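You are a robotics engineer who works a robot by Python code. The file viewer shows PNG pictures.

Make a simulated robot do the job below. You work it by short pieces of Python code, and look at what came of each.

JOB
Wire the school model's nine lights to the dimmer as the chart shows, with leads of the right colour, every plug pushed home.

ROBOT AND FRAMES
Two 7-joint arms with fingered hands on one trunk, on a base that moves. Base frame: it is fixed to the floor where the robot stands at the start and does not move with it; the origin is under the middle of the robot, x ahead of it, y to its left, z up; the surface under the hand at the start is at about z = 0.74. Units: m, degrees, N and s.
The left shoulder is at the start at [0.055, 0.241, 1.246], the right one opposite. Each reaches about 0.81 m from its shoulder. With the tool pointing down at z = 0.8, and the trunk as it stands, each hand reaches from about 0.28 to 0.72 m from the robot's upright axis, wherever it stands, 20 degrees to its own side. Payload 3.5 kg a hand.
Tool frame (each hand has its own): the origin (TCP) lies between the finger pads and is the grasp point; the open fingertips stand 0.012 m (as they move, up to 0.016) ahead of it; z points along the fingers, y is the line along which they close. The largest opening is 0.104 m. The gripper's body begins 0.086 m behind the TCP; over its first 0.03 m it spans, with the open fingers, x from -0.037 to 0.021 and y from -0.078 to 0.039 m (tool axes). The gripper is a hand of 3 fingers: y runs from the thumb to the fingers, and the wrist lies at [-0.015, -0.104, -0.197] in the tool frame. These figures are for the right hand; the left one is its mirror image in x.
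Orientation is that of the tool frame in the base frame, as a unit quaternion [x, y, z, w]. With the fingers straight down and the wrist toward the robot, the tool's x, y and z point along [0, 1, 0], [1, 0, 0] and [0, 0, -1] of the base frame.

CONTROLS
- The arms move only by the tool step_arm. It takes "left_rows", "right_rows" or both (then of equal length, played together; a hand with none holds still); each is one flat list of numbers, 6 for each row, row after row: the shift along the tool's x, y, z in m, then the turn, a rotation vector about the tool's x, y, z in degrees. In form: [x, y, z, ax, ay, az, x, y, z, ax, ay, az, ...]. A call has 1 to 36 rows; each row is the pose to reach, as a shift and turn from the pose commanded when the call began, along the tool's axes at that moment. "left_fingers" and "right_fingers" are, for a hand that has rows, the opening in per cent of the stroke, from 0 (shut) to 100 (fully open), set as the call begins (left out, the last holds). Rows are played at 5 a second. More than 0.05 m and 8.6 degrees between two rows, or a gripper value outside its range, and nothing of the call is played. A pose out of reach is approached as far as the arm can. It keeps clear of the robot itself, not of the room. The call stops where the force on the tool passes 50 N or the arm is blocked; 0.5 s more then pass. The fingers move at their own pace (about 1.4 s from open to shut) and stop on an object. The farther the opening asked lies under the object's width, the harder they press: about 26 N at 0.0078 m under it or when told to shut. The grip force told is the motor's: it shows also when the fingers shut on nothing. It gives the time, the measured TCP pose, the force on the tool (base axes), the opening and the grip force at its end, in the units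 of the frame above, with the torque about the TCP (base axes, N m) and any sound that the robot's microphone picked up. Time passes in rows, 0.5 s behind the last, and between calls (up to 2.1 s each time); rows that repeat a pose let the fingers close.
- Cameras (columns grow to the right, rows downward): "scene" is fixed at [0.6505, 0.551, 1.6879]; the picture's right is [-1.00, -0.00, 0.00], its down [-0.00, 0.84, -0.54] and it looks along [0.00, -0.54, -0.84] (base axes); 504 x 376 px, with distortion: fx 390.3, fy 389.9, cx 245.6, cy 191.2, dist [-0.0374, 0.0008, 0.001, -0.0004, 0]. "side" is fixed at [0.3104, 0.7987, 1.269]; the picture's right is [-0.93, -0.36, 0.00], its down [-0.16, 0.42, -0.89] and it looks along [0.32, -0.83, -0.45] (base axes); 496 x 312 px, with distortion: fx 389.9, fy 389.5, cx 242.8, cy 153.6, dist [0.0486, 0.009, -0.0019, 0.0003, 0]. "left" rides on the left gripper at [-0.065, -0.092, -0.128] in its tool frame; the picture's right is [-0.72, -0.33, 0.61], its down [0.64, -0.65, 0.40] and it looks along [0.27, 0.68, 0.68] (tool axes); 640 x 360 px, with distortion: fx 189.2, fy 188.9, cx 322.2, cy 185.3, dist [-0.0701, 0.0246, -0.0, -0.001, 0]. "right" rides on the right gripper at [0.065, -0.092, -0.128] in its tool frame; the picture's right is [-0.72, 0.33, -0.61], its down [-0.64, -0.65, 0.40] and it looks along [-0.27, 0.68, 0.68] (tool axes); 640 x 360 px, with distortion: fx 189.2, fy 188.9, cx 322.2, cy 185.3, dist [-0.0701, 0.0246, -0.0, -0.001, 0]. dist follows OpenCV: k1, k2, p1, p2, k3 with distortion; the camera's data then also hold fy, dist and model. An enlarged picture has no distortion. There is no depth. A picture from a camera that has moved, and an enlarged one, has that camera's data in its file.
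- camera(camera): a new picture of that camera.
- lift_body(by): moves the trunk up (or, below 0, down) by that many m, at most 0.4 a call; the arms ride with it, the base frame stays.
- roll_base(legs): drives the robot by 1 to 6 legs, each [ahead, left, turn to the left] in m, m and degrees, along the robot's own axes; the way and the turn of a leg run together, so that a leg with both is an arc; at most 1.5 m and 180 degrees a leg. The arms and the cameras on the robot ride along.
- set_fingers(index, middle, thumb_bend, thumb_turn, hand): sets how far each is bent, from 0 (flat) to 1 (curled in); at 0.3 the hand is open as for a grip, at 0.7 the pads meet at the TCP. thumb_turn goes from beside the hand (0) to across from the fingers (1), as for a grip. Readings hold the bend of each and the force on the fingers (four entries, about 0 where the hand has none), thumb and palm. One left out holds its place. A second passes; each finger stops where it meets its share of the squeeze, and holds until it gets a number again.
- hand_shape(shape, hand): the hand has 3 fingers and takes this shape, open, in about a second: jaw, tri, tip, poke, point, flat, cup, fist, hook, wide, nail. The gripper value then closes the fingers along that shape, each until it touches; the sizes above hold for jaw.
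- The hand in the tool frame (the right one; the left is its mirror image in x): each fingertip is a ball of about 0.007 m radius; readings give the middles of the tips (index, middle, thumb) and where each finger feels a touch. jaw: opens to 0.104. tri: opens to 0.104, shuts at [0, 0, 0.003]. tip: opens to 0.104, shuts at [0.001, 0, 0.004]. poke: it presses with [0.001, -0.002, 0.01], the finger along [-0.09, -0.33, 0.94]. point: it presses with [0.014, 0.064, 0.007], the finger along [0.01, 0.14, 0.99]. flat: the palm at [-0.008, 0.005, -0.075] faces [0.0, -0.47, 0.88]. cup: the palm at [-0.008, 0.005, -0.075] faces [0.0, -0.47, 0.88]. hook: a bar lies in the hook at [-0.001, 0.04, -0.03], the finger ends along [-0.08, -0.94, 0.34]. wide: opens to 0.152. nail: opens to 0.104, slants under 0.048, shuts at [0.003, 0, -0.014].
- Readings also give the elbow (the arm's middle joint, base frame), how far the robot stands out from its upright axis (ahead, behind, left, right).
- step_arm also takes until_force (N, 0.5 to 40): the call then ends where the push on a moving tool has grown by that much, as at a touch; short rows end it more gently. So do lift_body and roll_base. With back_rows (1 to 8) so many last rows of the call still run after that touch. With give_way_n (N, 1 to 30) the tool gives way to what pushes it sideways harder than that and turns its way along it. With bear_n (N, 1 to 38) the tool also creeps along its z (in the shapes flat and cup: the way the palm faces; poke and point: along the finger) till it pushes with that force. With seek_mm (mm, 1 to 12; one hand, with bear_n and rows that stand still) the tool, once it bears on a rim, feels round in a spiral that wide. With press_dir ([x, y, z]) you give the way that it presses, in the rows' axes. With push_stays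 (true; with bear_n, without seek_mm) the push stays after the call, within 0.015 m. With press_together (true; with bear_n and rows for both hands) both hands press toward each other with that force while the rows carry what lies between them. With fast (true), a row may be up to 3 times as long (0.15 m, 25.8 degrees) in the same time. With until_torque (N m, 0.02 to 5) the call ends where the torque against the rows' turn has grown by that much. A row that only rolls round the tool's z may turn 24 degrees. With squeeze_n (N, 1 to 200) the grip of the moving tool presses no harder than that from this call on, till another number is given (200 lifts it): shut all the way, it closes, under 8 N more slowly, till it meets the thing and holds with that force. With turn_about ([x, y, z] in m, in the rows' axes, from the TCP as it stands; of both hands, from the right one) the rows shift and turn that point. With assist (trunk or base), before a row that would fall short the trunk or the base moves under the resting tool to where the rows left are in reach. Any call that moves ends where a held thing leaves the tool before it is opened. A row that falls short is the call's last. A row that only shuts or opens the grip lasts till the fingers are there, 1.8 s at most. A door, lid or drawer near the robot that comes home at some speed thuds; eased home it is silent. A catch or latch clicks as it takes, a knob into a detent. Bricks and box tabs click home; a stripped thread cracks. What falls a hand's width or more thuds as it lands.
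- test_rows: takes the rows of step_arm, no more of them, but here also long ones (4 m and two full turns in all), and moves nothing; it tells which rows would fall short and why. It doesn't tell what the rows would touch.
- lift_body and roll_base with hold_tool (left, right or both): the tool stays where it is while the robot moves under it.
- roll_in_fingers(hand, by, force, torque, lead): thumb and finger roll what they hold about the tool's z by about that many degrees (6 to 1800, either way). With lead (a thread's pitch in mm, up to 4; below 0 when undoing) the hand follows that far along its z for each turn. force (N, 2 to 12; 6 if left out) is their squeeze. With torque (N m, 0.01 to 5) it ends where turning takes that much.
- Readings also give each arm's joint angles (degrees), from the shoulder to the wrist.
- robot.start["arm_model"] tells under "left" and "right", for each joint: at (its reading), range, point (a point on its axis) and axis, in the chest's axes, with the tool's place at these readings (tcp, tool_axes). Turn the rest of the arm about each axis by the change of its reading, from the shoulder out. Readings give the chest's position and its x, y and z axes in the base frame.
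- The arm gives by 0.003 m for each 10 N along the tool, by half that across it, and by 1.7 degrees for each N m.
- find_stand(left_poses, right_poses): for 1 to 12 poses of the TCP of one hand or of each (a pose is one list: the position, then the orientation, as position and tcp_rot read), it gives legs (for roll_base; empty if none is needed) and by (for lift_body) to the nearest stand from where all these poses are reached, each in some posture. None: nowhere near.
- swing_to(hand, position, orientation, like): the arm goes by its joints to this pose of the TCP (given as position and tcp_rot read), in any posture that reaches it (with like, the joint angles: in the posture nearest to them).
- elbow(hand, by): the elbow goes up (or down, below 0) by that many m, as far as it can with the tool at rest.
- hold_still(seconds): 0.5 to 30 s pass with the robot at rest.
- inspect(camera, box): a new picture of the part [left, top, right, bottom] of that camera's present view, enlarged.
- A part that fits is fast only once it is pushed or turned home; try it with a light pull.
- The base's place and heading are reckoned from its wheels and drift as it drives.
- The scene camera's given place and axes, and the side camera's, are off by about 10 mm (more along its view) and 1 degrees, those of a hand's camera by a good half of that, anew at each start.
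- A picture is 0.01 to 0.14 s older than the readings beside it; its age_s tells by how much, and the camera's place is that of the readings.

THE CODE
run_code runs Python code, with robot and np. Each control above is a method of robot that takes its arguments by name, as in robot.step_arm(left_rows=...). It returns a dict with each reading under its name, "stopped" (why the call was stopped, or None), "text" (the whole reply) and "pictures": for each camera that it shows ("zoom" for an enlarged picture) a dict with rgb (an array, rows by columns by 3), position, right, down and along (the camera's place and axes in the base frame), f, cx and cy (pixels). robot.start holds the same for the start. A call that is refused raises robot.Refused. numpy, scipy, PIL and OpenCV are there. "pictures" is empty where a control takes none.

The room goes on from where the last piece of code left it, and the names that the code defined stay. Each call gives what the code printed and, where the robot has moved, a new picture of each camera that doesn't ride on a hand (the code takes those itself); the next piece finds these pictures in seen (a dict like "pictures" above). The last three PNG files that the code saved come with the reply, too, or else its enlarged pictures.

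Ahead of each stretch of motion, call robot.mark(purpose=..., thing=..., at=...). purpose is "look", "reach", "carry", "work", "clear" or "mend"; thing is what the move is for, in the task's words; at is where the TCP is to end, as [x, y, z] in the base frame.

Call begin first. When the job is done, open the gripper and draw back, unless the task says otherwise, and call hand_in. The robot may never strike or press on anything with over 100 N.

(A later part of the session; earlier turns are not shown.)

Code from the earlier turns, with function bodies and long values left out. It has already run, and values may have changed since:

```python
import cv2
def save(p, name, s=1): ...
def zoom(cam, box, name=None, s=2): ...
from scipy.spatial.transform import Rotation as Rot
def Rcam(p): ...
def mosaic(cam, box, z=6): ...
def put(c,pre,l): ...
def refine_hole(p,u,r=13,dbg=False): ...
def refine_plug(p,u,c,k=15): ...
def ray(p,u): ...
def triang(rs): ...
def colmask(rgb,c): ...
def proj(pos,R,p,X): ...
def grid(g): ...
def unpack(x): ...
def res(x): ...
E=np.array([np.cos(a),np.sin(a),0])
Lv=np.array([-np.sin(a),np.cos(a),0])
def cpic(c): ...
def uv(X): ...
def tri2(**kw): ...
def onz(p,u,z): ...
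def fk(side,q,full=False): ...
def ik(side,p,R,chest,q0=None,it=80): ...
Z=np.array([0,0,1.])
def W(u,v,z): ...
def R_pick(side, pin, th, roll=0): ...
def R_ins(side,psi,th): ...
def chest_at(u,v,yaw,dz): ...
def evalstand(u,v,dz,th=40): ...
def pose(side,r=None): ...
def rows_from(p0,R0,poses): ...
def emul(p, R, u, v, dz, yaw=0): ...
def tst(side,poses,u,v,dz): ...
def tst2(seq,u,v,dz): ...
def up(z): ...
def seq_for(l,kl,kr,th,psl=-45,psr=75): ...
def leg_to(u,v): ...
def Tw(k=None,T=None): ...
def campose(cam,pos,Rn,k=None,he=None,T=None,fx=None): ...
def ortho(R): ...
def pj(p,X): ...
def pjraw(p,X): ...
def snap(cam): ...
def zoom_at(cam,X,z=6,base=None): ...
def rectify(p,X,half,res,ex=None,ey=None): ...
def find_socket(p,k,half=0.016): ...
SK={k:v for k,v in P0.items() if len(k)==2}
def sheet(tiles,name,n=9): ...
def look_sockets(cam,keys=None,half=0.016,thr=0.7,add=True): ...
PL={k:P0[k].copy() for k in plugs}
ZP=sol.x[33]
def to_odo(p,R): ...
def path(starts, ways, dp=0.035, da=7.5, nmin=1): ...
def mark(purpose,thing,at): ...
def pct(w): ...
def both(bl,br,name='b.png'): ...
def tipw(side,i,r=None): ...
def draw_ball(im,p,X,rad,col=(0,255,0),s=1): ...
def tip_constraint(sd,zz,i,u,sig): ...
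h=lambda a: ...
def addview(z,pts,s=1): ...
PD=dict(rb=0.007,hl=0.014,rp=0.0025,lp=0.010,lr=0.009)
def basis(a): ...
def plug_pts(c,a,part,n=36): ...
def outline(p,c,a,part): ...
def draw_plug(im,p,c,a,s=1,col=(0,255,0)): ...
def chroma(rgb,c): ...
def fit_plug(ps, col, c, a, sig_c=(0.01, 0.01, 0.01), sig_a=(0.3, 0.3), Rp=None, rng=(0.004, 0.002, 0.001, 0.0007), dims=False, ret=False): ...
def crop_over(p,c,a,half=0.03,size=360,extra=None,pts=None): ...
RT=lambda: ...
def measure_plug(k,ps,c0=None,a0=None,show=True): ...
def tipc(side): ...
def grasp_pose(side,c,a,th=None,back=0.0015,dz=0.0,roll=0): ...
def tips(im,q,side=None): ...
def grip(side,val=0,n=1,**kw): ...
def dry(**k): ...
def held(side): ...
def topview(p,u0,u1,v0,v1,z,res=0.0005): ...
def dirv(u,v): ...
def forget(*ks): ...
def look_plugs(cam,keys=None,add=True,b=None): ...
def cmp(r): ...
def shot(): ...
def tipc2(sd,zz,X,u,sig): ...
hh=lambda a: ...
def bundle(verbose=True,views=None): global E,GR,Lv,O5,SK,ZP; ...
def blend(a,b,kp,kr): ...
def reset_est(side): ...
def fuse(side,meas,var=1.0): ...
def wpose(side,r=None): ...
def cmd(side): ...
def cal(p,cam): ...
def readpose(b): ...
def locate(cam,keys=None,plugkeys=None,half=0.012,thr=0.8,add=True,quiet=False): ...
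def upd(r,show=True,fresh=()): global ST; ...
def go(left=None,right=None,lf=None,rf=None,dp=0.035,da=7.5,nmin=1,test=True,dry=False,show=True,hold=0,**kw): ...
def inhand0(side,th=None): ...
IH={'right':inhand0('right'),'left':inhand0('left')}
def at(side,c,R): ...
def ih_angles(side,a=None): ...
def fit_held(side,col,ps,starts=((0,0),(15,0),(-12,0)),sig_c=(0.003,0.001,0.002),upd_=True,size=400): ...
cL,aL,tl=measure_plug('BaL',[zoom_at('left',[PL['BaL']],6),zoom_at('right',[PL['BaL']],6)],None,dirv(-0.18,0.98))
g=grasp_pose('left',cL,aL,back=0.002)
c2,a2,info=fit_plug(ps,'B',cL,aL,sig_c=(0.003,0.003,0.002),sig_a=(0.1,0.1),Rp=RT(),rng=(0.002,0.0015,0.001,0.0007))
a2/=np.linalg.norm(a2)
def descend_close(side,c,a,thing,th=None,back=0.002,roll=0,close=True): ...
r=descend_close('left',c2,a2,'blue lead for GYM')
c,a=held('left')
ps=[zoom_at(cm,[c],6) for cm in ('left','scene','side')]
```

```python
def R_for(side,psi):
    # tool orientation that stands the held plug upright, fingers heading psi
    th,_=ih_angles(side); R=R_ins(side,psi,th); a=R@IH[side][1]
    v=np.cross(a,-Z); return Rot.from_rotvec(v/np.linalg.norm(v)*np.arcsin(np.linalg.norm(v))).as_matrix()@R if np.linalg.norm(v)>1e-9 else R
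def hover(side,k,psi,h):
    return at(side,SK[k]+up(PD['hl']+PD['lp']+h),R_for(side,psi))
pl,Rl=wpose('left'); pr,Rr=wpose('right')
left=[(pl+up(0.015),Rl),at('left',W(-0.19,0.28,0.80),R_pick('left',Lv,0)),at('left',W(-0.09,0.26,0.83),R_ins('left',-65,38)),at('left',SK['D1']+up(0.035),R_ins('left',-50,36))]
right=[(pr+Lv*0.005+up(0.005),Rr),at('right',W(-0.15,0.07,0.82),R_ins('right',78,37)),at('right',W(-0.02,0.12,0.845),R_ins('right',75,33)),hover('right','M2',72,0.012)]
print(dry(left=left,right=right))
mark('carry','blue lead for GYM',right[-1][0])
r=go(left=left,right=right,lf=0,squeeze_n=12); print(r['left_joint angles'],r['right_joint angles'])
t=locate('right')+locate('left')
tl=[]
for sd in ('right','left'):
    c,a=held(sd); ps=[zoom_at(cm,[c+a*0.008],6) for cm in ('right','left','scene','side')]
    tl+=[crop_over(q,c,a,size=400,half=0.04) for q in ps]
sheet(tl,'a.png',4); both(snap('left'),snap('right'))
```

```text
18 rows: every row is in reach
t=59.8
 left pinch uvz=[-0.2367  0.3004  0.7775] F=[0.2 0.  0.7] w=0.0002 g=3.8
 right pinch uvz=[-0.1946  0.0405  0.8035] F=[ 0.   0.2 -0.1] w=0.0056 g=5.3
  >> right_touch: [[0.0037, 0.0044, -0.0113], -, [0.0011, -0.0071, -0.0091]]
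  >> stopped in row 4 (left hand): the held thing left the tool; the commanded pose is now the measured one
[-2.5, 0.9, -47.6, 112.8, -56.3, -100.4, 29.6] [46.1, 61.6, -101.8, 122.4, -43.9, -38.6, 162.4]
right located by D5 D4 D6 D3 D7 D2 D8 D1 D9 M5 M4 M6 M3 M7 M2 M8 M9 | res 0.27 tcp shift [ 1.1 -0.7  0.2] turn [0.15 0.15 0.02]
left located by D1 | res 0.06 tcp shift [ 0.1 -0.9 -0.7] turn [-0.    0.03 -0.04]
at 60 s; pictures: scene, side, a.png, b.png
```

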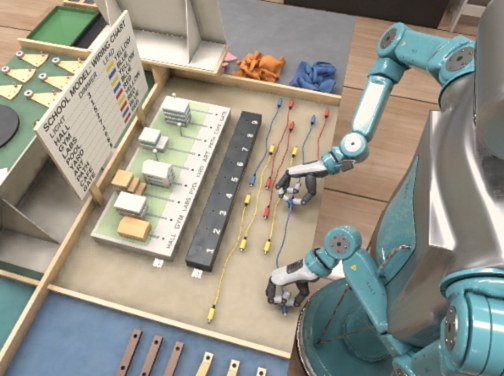

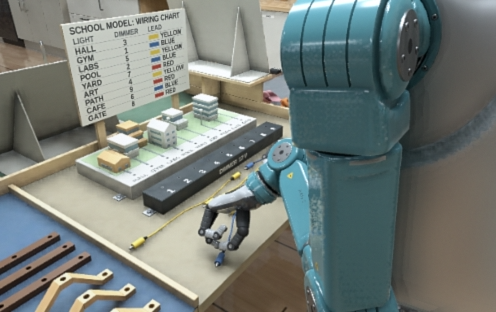

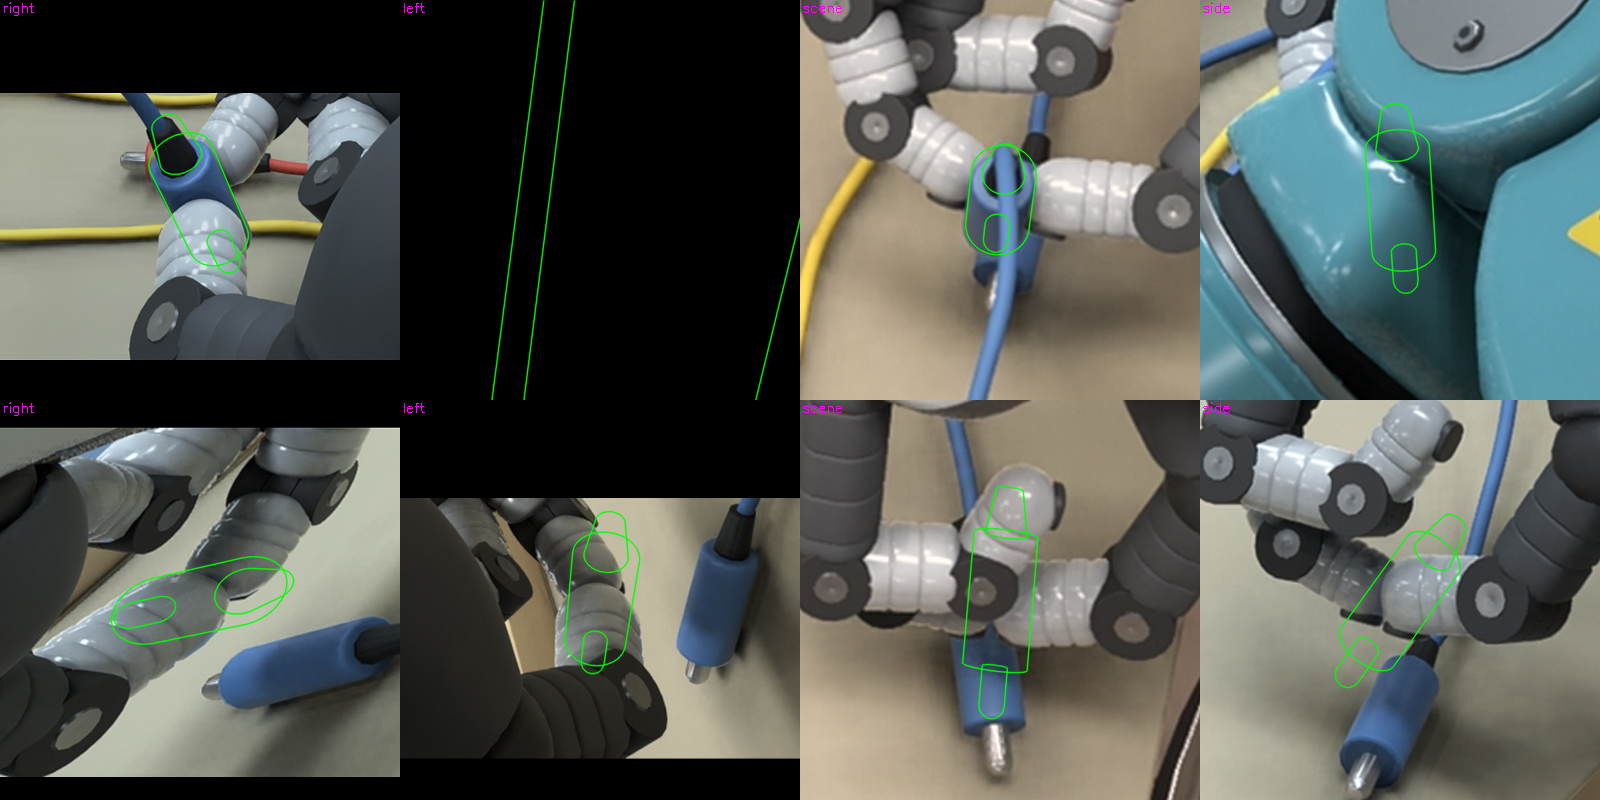

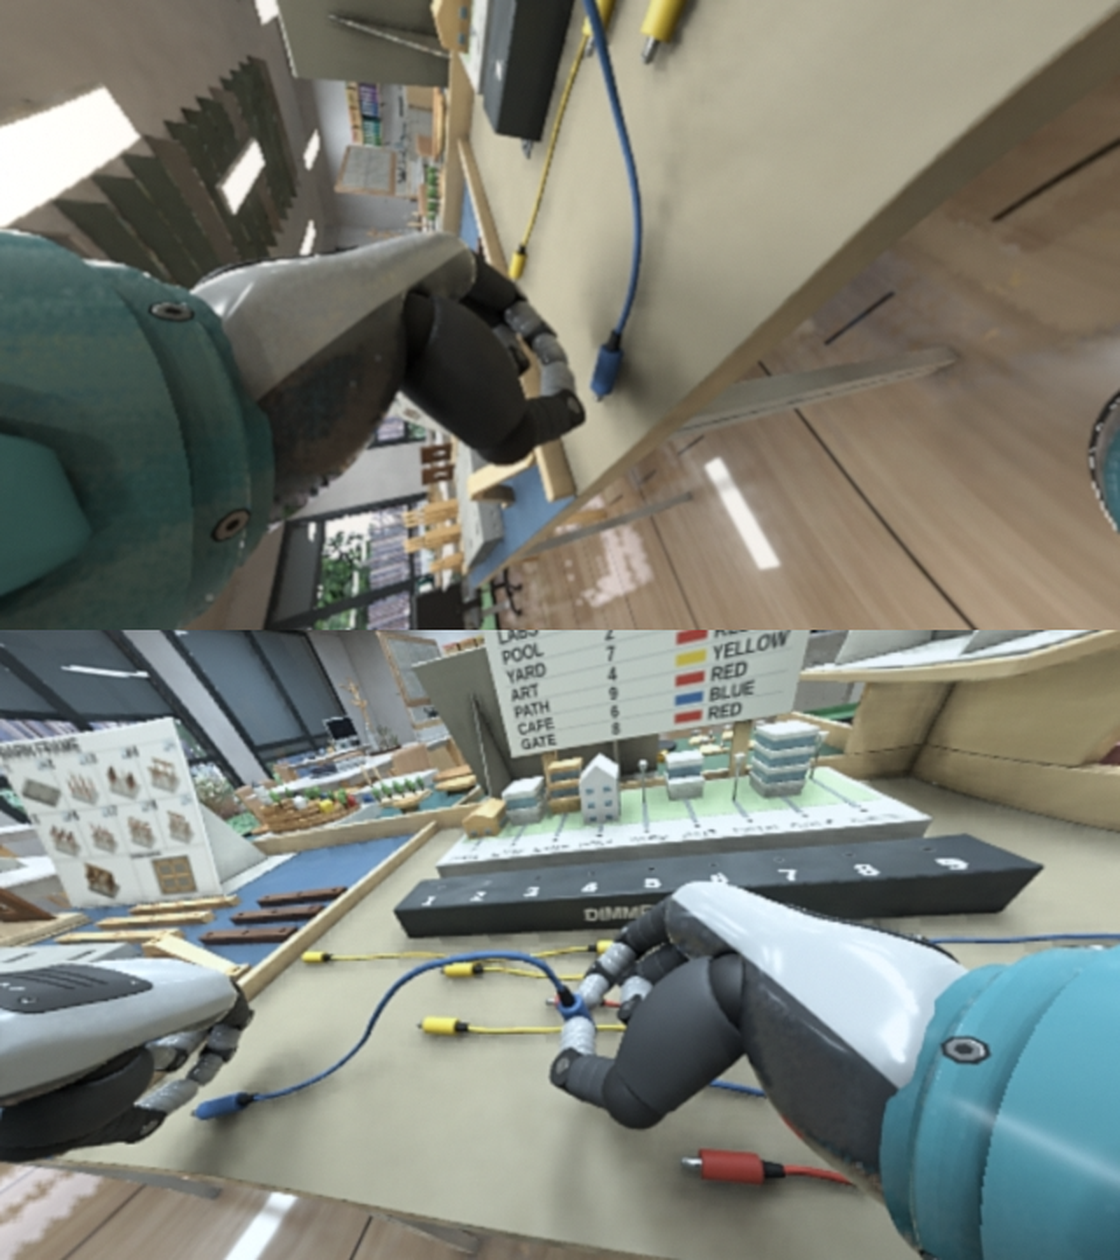

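```python
ps=[zoom_at(cm,[cL],6) for cm in ('left','scene','side')]
best=None
for du,dv in ((0,0),(0,0.005),(0.004,0.004),(-0.004,0.004),(0,0.01)):
    c,a,info=fit_plug(ps,'B',c2+E*du+Lv*dv,dirv(-0.35,0.94),sig_c=(0.005,0.005,0.001),sig_a=(0.3,0.03),Rp=RT())
    sc=sum(info['n'])*(1.3-info['rms'])
    if best is None or sc>best[0]: best=(sc,c,a,info)
_,cL,aL,info=best; print(uv(cL),aL@RT(),info['n'],info['rms'])
sheet([crop_over(q,cL,aL,size=400,half=0.035) for q in ps],'a.png',3)
aL=aL*[1,1,0]; aL/=np.linalg.norm(aL); TH=41
g=grasp_pose('left',cL,aL,back=0.002); print(dry(left=[(g[0]+up(0.018),g[1]),g]))
```

```text
[-0.237   0.3044  0.7457] [-0.3433  0.9387  0.0315] [50, 55, 89] 0.8814104484777395
3 rows: every row is in reach
at 60 s; pictures: scene, side, a.png
```

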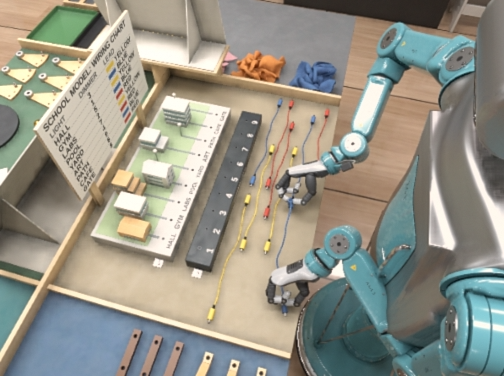

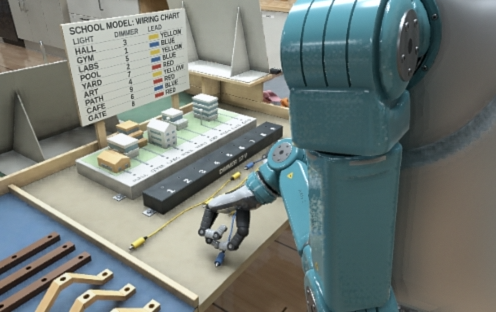

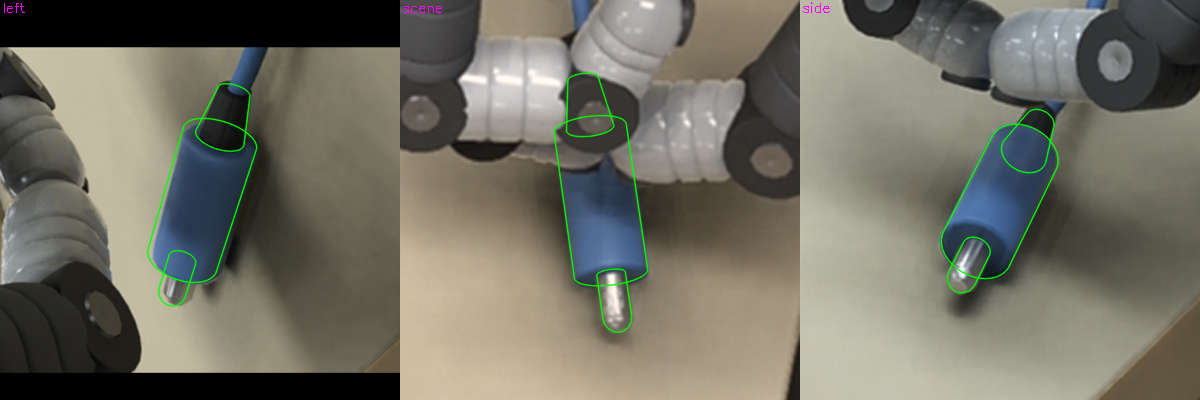

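```python
def descend_close(side,c,a,thing,th=None,back=0.002,roll=0,close=True,sq=5,purpose='reach'):
    g=grasp_pose(side,np.r_[c[:2],ZP],a,th=th,back=back,roll=roll)
    mark(purpose,thing,g[0])
    r=go(**{side:[(g[0]+up(0.012),g[1]),(g[0]+up(0.004),g[1]),(g[0]-up(0.0025),g[1])]},dp=0.005,until_force=2.0,test=False,show=False)
    p,R=wpose(side); print(side,'touch:',r['stopped'] is not None,'pinch above plug axis %.1f'%(1e3*((p+R@tipc(side))[2]-ZP)),r.get(side+'_touch'),r[side+'_finger forces'])
    if close:
        r=grip(side,0,n=6,squeeze_n=sq); print(r[side+'_fingertips'],r[side+'_finger forces'])
    IH[side]=inhand0(side,th)
    return r
mark('mend','blue lead for GYM',g[0])
r=go(left=[(g[0]+up(0.022),g[1])],lf=pct(0.023),nmin=2,show=False); print(r['left_width'])
r=descend_close('left',cL,aL,'blue lead for GYM',purpose='mend')
pl,Rl=wpose('left')
mark('carry','blue lead for GYM',pl+up(0.016))
r=go(left=[(pl+up(0.016),Rl)],dp=0.008); print(r['left_fingertips'],r['left_finger forces'])
c,a=held('left'); ps=[zoom_at(cm,[c],6) for cm in ('left','scene','side')]
sheet(fit_held('left','B',ps),'a.png',3)
```

```text
0.0226
left touch: True pinch above plug axis 1.3 [[-0.0068, 0.0149, -0.0058], None, [-0.0079, -0.014, -0.0076]] [1.2, 0.1, 0.1, 0.0, 0.5, 0.0]
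t=64.2
 left pinch uvz=[-0.2362  0.3029  0.7475] F=[0.2 0.1 1.8] w=0.0089 g=3.1
 right pinch uvz=[-0.1935  0.0398  0.8037] F=[ 0.1 -0.1 -0.4] w=0.0056 g=5.5
  >> left_touch: [[-0.0038, 0.0049, -0.011], -, [-0.0035, -0.0079, -0.0133]]
  >> right_touch: [[0.0027, 0.0053, -0.0112], -, [0.0003, -0.0072, -0.0107]]
[[-0.0028, 0.0105, -0.014], [0.0083, -0.0041, -0.0517], [-0.0015, -0.0142, -0.0148]] [4.3, 0.1, 0.1, 0.0, 3.1, 0.1]
t=65.2
 left pinch uvz=[-0.2362  0.303   0.7637] F=[0.4 0.4 1.8] w=0.0081 g=2.8
 right pinch uvz=[-0.1935  0.0398  0.8037] F=[-0.1 -0.3 -1. ] w=0.0056 g=5.2
  >> left_touch: [[-0.0046, 0.005, -0.0128], -, [-0.0034, -0.0065, -0.0129]]
  >> right_touch: [[0.0037, 0.005, -0.0107], -, [0.0015, -0.0063, -0.0109]]
[[-0.003, 0.0108, -0.0127], [0.0078, -0.0041, -0.0528], [-0.0015, -0.0142, -0.0148]] [2.3, 0.0, 0.1, 0.1, 2.2, 0.1]
left in hand c [ -1.6   0.1 -10.4] theta,yaw [40.5  0.1] pinch from front 16.6 [15, 42, 71] 0.84 [0.14 0.08 0.15 0.6  0.8 ] | tilt u,v [-20.  70.]
at 65 s; pictures: scene, side, a.png
```

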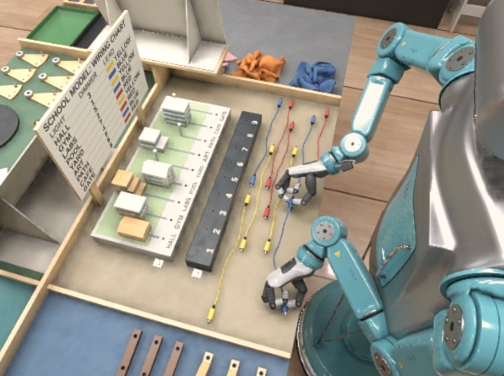

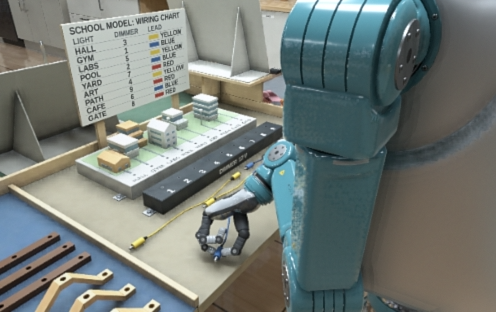

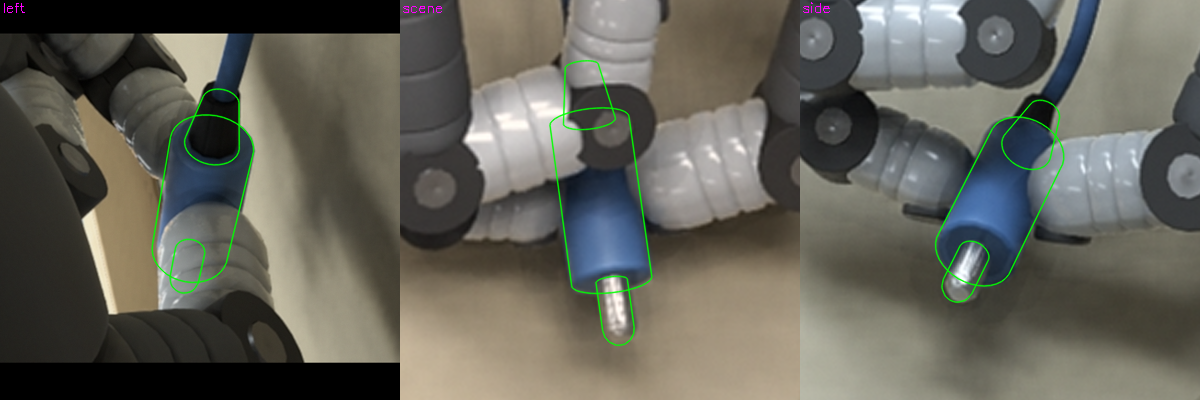

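```python
r=grip('left',0,n=3,squeeze_n=7); print(r['left_fingertips'],r['left_finger forces'])
c,a=held('left'); ps=[zoom_at(cm,[c],6) for cm in ('left','scene','side')]
sheet(fit_held('left','B',ps),'a.png',3)
```

```text
t=65.9
 left pinch uvz=[-0.2362  0.303   0.7637] F=[-0.1  0.1 -0.1] w=0.0081 g=2.6
 right pinch uvz=[-0.1935  0.0398  0.8037] F=[-0.   0.1 -0.4] w=0.0056 g=5.6
  >> left_touch: [[-0.0039, 0.005, -0.0128], -, [-0.0024, -0.0063, -0.0123]]
  >> right_touch: [[0.0025, 0.0044, -0.0108], -, [0.0011, -0.0069, -0.0108]]
[[-0.003, 0.0108, -0.0127], [0.0078, -0.0041, -0.0528], [-0.0015, -0.0142, -0.0148]] [2.3, 0.0, 0.0, 0.1, 2.3, 0.0]
left in hand c [ -1.6  -0.1 -10.6] theta,yaw [40.2 -0.3] pinch from front 16.5 [15, 40, 72] 0.80 [0.16 0.07 0.12 0.52 0.76] | tilt u,v [-20.4  69.6]
at 66 s; pictures: scene, side, a.png
```

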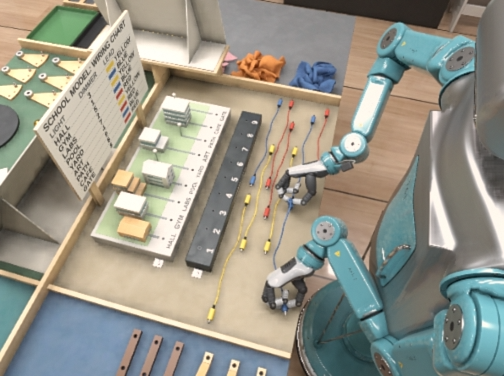

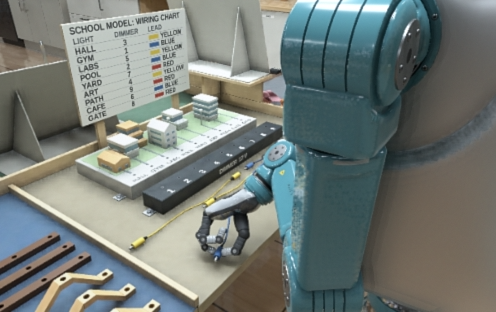

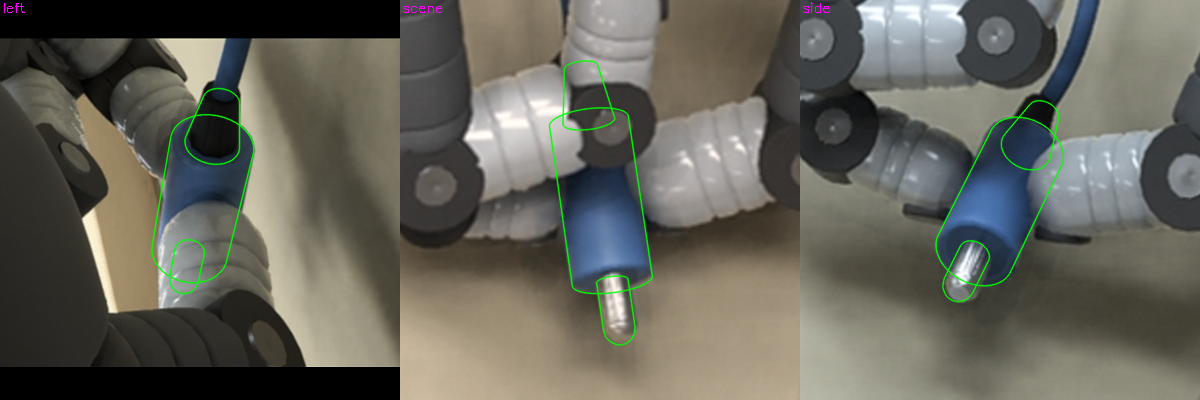

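```python
r=grip('left',0,n=3,squeeze_n=12); print(r['left_fingertips'],r['left_finger forces'])
c,a=held('left'); ps=[zoom_at(cm,[c],6) for cm in ('left','scene','side')]
sheet(fit_held('left','B',ps),'a.png',3)
```

```text
t=66.6
 left pinch uvz=[-0.2362  0.303   0.7637] F=[ 0.1  0.1 -0.3] w=0.0073 g=5.4
 right pinch uvz=[-0.1935  0.0398  0.8037] F=[ 0.4 -0.   0. ] w=0.0056 g=5.8
  >> left_touch: [[-0.0028, 0.0052, -0.0106], -, [-0.0009, -0.0082, -0.0105]]
  >> right_touch: [[0.0033, 0.0048, -0.0112], -, [0.001, -0.0067, -0.0105]]
[[-0.0041, 0.0101, -0.0136], [0.0076, -0.0038, -0.0566], [-0.0035, -0.014, -0.015]] [5.5, 0.0, 0.0, 0.0, 5.5, 0.0]
left in hand c [ -2.1  -0.4 -10.5] theta,yaw [40.7 -0.6] pinch from front 16.1 [17, 38, 69] 0.80 [0.14 0.07 0.14 0.53 0.8 ] | tilt u,v [-20.7  69.3]
at 67 s; pictures: scene, side, a.png
```

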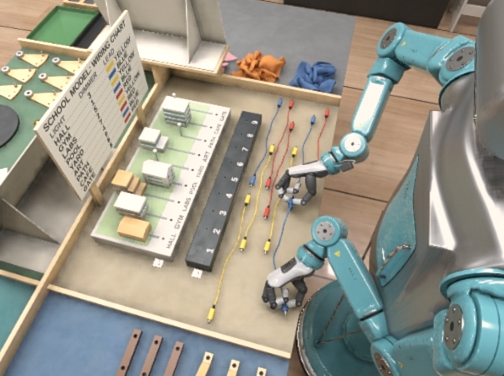

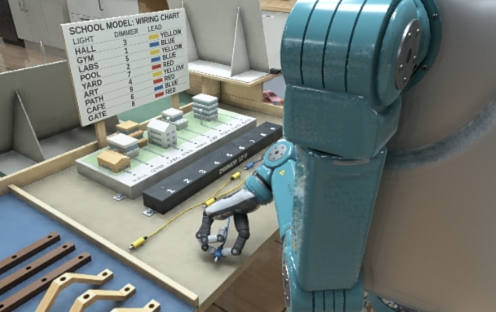

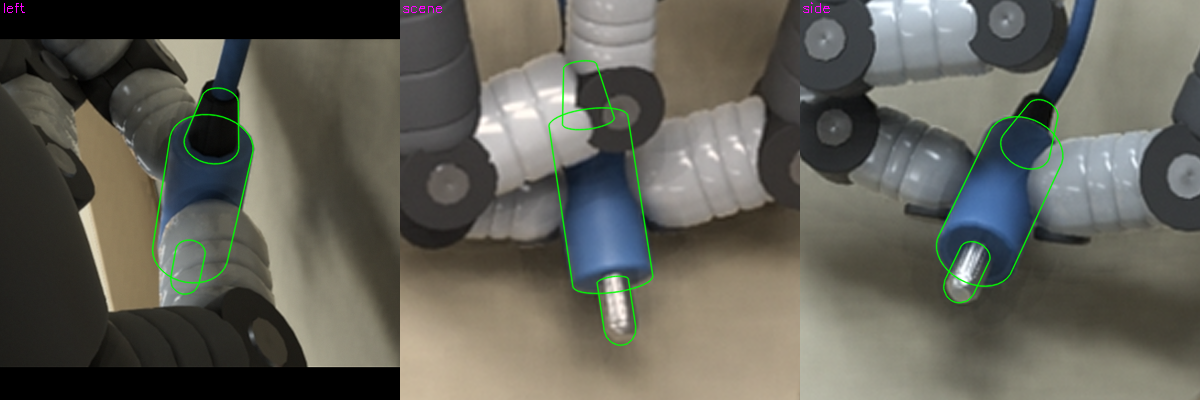

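```python
pl,Rl=wpose('left'); pr,Rr=wpose('right')
left=[at('left',W(-0.20,0.28,0.80),R_pick('left',dirv(-0.2,1),5)),at('left',W(-0.09,0.26,0.83),R_ins('left',-62,36)),at('left',SK['D1']+up(0.035),R_ins('left',-50,33))]
right=[at('right',W(-0.15,0.07,0.82),R_ins('right',78,37)),at('right',W(-0.02,0.12,0.845),R_ins('right',75,33)),hover('right','M2',72,0.012)]
mark('carry','blue lead for GYM',right[-1][0])
r=go(left=left,right=right,dp=0.03,da=6.5); print(r['left_joint angles'],r['right_joint angles'])
t=locate('right')+locate('left')
tl=[]; PS={}
for sd in ('right','left'):
    c,a=held(sd); PS[sd]={cm:zoom_at(cm,[c+a*0.008],6) for cm in ('right','left','scene','side')}
    tl+=[crop_over(q,c,a,size=400,half=0.04) for q in PS[sd].values()]
sheet(tl,'a.png',4); both(snap('left'),snap('right'))
```

```text
t=71.1
 left pinch uvz=[-0.0021  0.2257  0.8168] F=[-0.5 -0.9 -0.2] w=0.0071 g=5.2
 right pinch uvz=[0.0956 0.1637 0.8172] F=[-0.4 -0.5  0.2] w=0.0054 g=5.0
  >> left_touch: [[-0.0016, 0.0049, -0.0112], -, [-0.0019, -0.0078, -0.0112]]
  >> right_touch: [[0.0028, 0.0042, -0.0095], -, [0.0011, -0.008, -0.0095]]
[12.6, 3.8, -29.3, 94.6, -26.2, -39.0, 104.4] [56.8, 17.0, -78.0, 59.8, -12.2, -13.1, 144.2]
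right located by M1 | res 0.04 tcp shift [-1.   0.5 -0.4] turn [0.01 0.02 0.02]
left located by D3 D4 M1 D5 M4 | res 0.33 tcp shift [0.2 1.5 0.8] turn [ 0.14 -0.03  0.05]
at 71 s; pictures: scene, side, a.png, b.png
```

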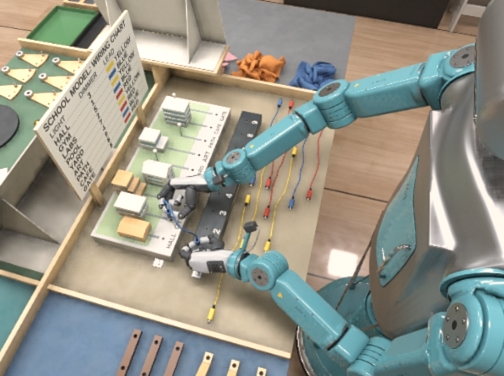

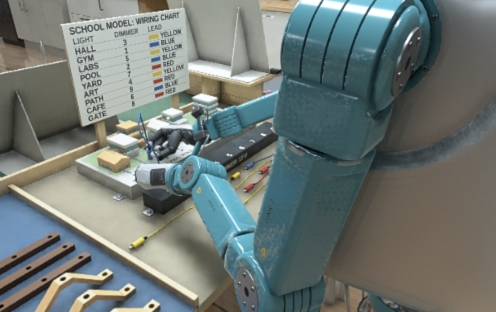

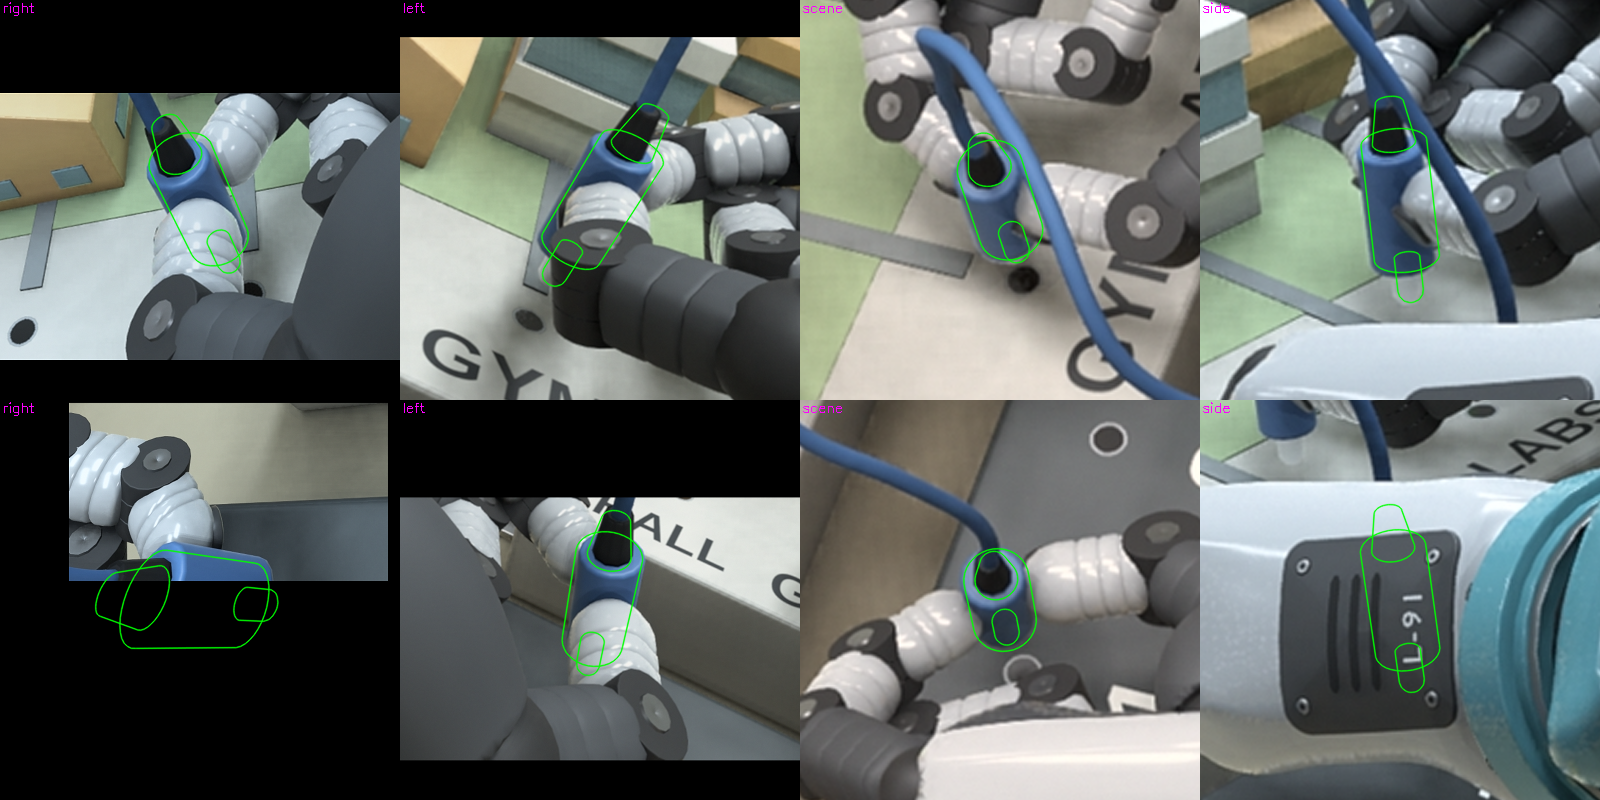

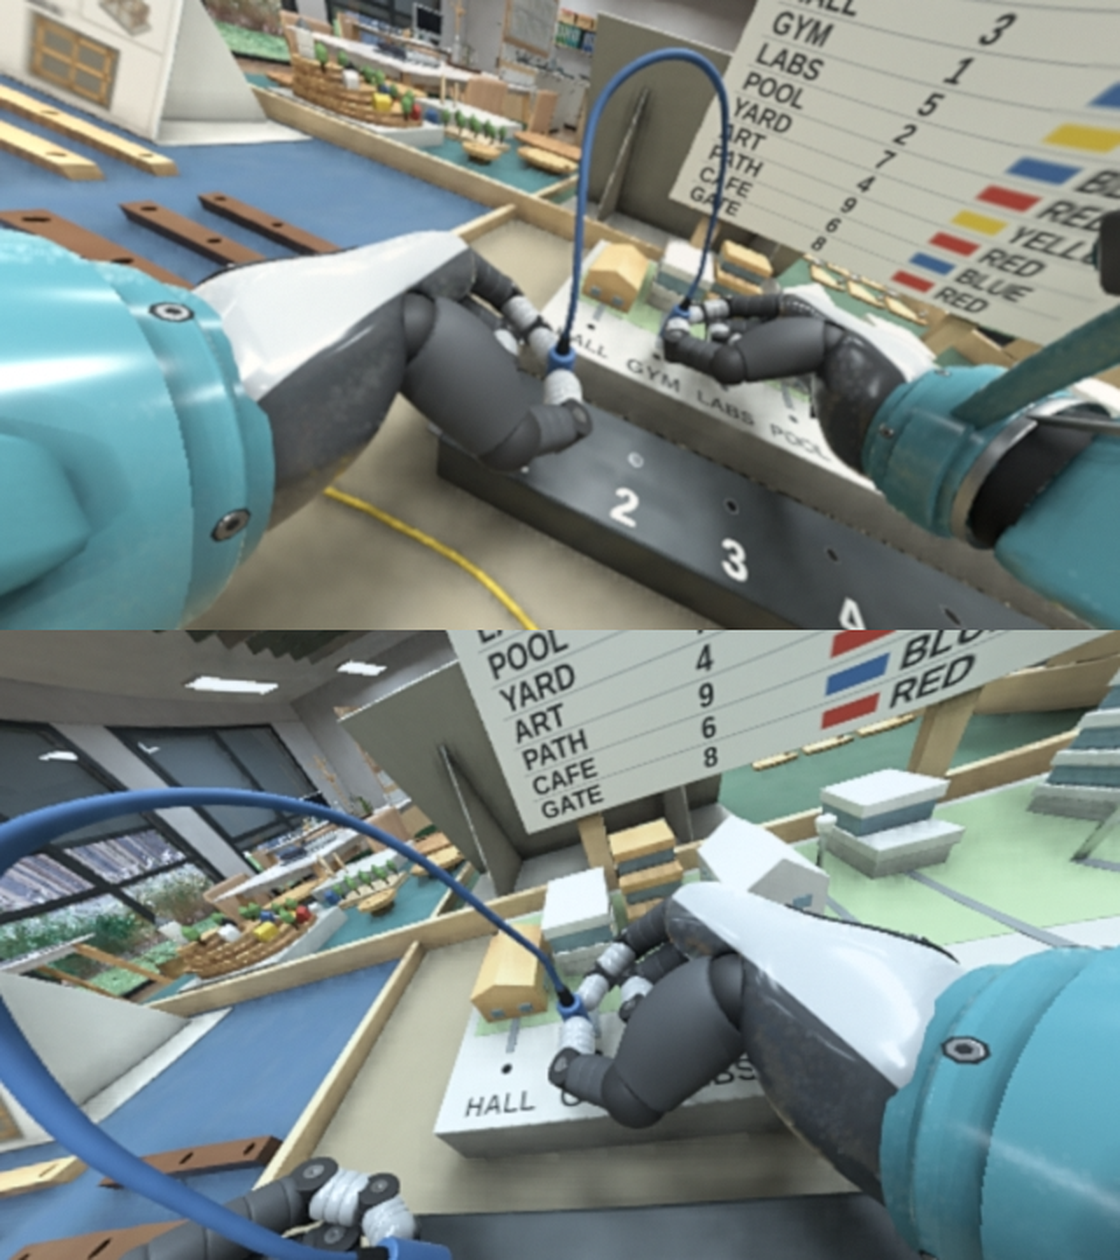

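```python
def draw_sock(im,q,k):
    t=np.linspace(0,2*np.pi,30)[:,None]; u=pj(q,SK[k]+0.003*(np.cos(t)*E+np.sin(t)*Lv))
    cv2.polylines(im,[np.round(u*8).astype(np.int32)],True,(255,0,255),1,cv2.LINE_AA,3)
def pin_err(side,k):
    c,a=held(side); tip=c+a*(PD['hl']+PD['lp']); d=(tip-SK[k])@RT()*1e3
    print(side,k,'pin tip - socket (u,v,z) mm',np.round(d,1),'tilt',np.round(np.degrees(np.arcsin([a@E,a@Lv])),1)); return d
def show_held(side,k,ps,size=400,half=0.03):
    c,a=held(side); out=[]
    for q in ps:
        cc=c+a*0.008
        def ex(im,qq): draw_plug(im,qq,c,a); draw_sock(im,qq,k)
        out.append(crop_over(q,cc,None,size=size,half=half,extra=ex))
    return out
P=PS['right']; fit_held('right','B',[P['left'],P['scene'],P['side'],P['right']],starts=((0,0),(6,0),(-6,0))); pin_err('right','M2')
tl=show_held('right','M2',P.values())
P=PS['left']; fit_held('left','B',[P['left'],P['scene']],starts=((0,0),(6,0),(-6,0))); pin_err('left','D1')
tl+=show_held('left','D1',P.values()); sheet(tl,'a.png',4)
```

```text
right in hand c [ 2.6 -1.2 -7.7] theta,yaw [28.8  0.5] pinch from front 16.5 [47, 38, 71, 46] 0.86 [0.13 0.1  0.05 0.68 0.32] | tilt u,v [-0.8 -1.4]
right M2 pin tip - socket (u,v,z) mm [-1.3  1.  11.2] tilt [-0.8 -1.4]
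left in hand c [-2.3 -0.2 -9.1] theta,yaw [41.5 -2.3] pinch from front 17.0 [37, 63] 0.71 [0.22 0.15 0.09 0.86 0.51] | tilt u,v [ 3.7 -7.8]
left D1 pin tip - socket (u,v,z) mm [ 2.7 -2.6 12.5] tilt [ 3.7 -7.8]
at 71 s; pictures: a.png
```

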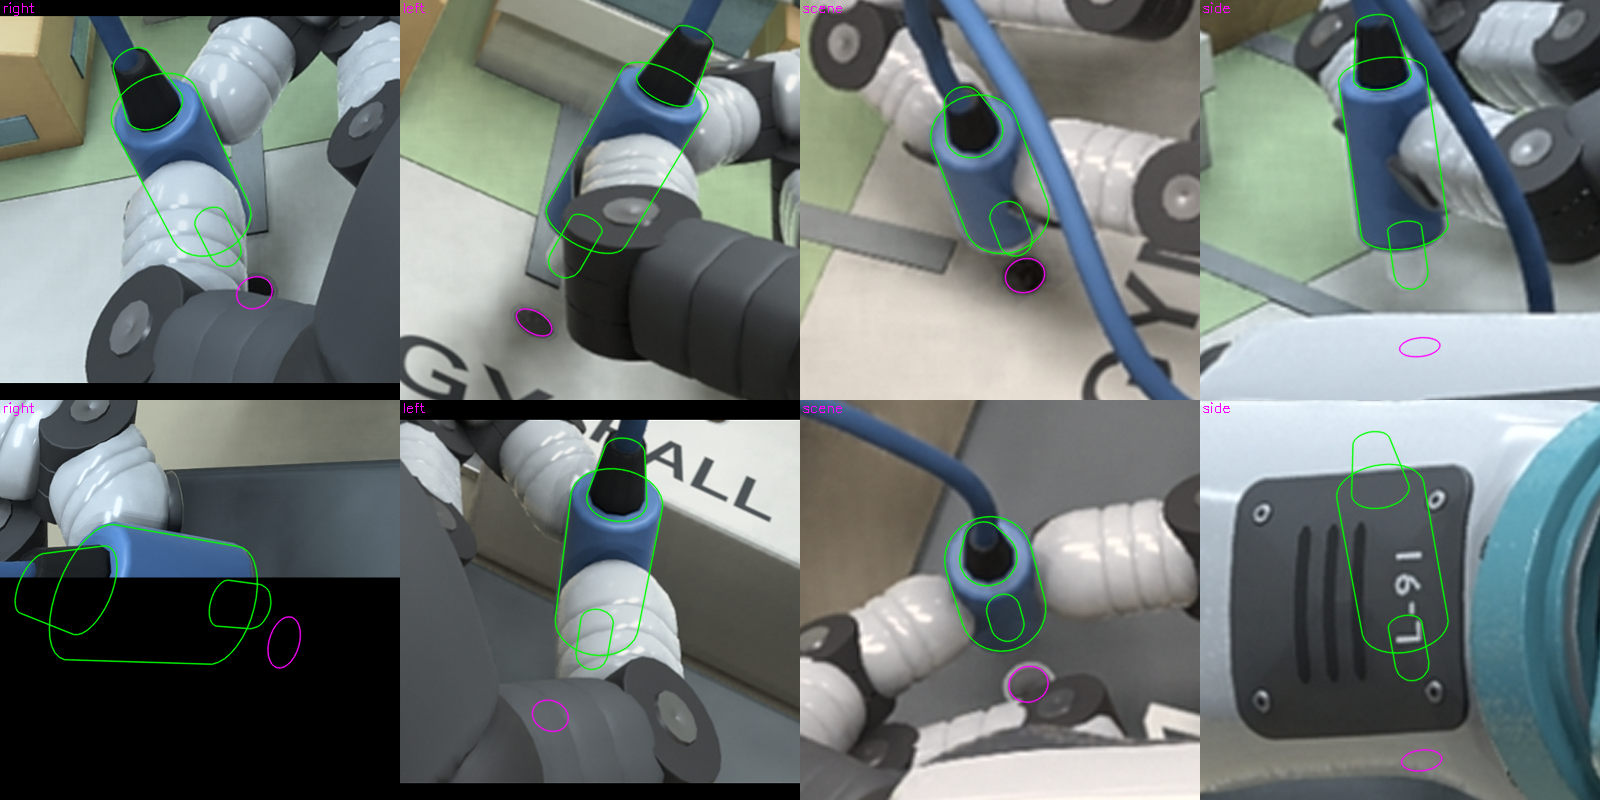

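```python
def aligned(side,k,h):
    # smallest turn that stands the held plug upright, pin tip h over the socket
    p,R=wpose(side); a=R@IH[side][1]; v=np.cross(a,-Z); n=np.linalg.norm(v)
    R2=Rot.from_rotvec(v/n*np.arcsin(n)).as_matrix()@R if n>1e-9 else R
    return at(side,SK[k]+up(PD['hl']+PD['lp']+h),R2)
mark('carry','blue plug into GYM',aligned('right','M2',0)[0])
r=go(right=[aligned('right','M2',0.002)],left=[aligned('left','D1',0.008)],dp=0.006,da=4)
def views(side,cams_=('right','left','scene','side')):
    c,a=held(side); return {cm:zoom_at(cm,[c+a*0.008],6) for cm in cams_}
t=locate('right')+locate('left')
P=views('right'); fit_held('right','B',list(P.values()),starts=((0,0),)); pin_err('right','M2')
sheet(show_held('right','M2',P.values()),'a.png',4)
```

```text
t=72.4
 left pinch uvz=[-0.0029  0.2262  0.8138] F=[-0.5  0.2 -0.4] w=0.0071 g=5.4
 right pinch uvz=[0.0952 0.1621 0.8077] F=[ 0.1 -0.6 -0.1] w=0.0058 g=5.2
  >> left_touch: [[-0.0016, 0.0047, -0.0111], -, [-0.0021, -0.0081, -0.0104]]
  >> right_touch: [[0.0035, 0.0049, -0.0121], -, [0.0032, -0.0076, -0.0112]]
right located by M1 | res 0.02 tcp shift [0.2 0.2 0.3] turn [ 0.01 -0.01  0.  ]
left located by D3 D4 M1 D5 | res 0.40 tcp shift [ 0.4  0.1 -0.4] turn [ 0.14 -0.12  0.12]
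right in hand c [ 1.9 -0.9 -7. ] theta,yaw [29.5  1.1] pinch from front 17.6 [51, 43, 49, 45] 0.79 [0.14 0.12 0.06 0.74 0.37] | tilt u,v [0.8 0.5]
right M2 pin tip - socket (u,v,z) mm [0.7 0.3 1.7] tilt [0.8 0.5]
at 72 s; pictures: scene, side, a.png
```

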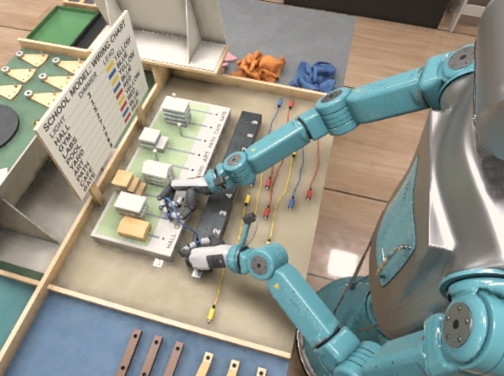

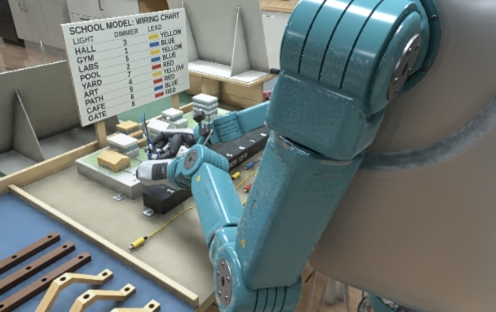

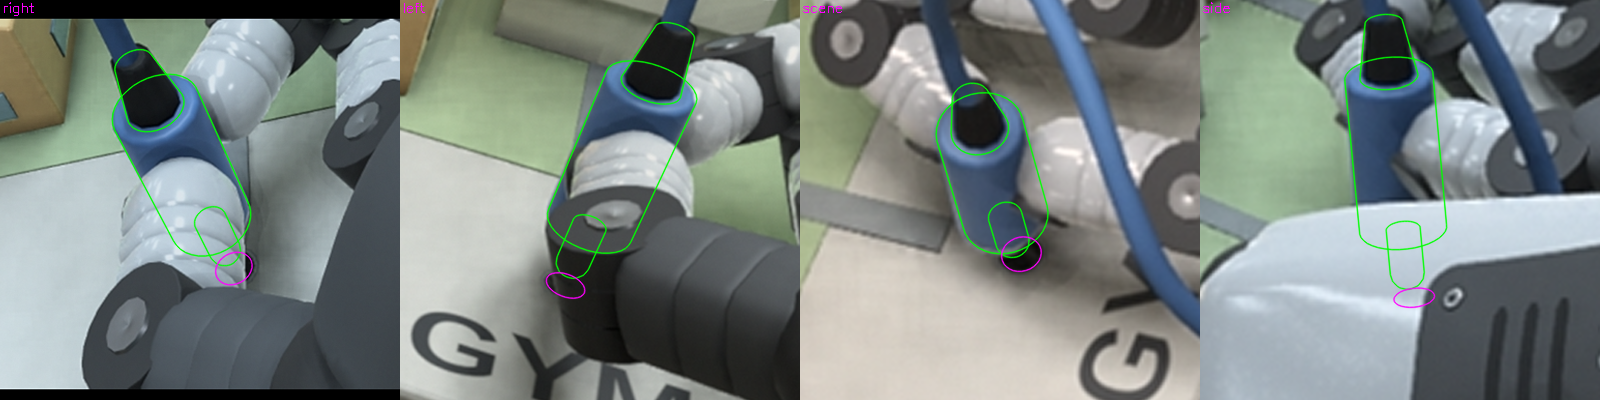

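```python
def push(side,dz,force,dp=0.002,lat=(0,0),**kw):
    p,R=wpose(side)
    r=go(**{side:[(p+up(-dz)+E*lat[0]+Lv*lat[1],R)]},dp=dp,until_force=force,test=False,**kw)
    print('  moved %.1f mm'%(1e3*(p-wpose(side)[0])[2]),r[side+'_finger forces']); return r
mark('work','blue plug into GYM',aligned('right','M2',-0.01)[0])
p,R=wpose('right'); r=go(right=[(p-E*0.0004-Lv*0.0001-up(0.001),R),(p-E*0.0004-Lv*0.0001-up(0.014),R)],dp=0.002,until_force=3,test=False); print((p-wpose('right')[0])*1e3)
t=locate('right')
P=views('right'); fit_held('right','B',list(P.values()),starts=((0,0),)); pin_err('right','M2')
sheet(show_held('right','M2',P.values()),'a.png',4)
```

```text
t=74.0
 left pinch uvz=[-0.0025  0.2263  0.8135] F=[ 0.8  0.9 -1.2] w=0.0071 g=5.1
 right pinch uvz=[0.0951 0.1625 0.8031] F=[-1.3  0.7  0.5] w=0.0053 g=7.3
  >> left_touch: [[-0.0015, 0.0048, -0.0115], -, [-0.0026, -0.008, -0.011]]
  >> right_touch: [[0.0025, 0.0031, -0.0113], -, [0.0009, -0.0082, -0.0083]]
  >> stopped in row 6 (right hand): the force on the tool changed by as much as was asked; the commanded pose now lies on the row's line, as far along as the tool got
[ 0.3591 -0.2416  4.8985]
right located by M1 | res 0.01 tcp shift [-0.  -0.2 -0.2] turn [-0.  0. -0.]
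right in hand c [ 1.9  0.2 -5.3] theta,yaw [26.   0.5] pinch from front 17.9 [56, 38, 45, 39] 0.87 [0.14 0.13 0.09 0.74 0.5 ] | tilt u,v [-0.7 -2.7]
right M2 pin tip - socket (u,v,z) mm [ 1.  -0.  -4.2] tilt [-0.7 -2.7]
at 74 s; pictures: scene, side, a.png
```

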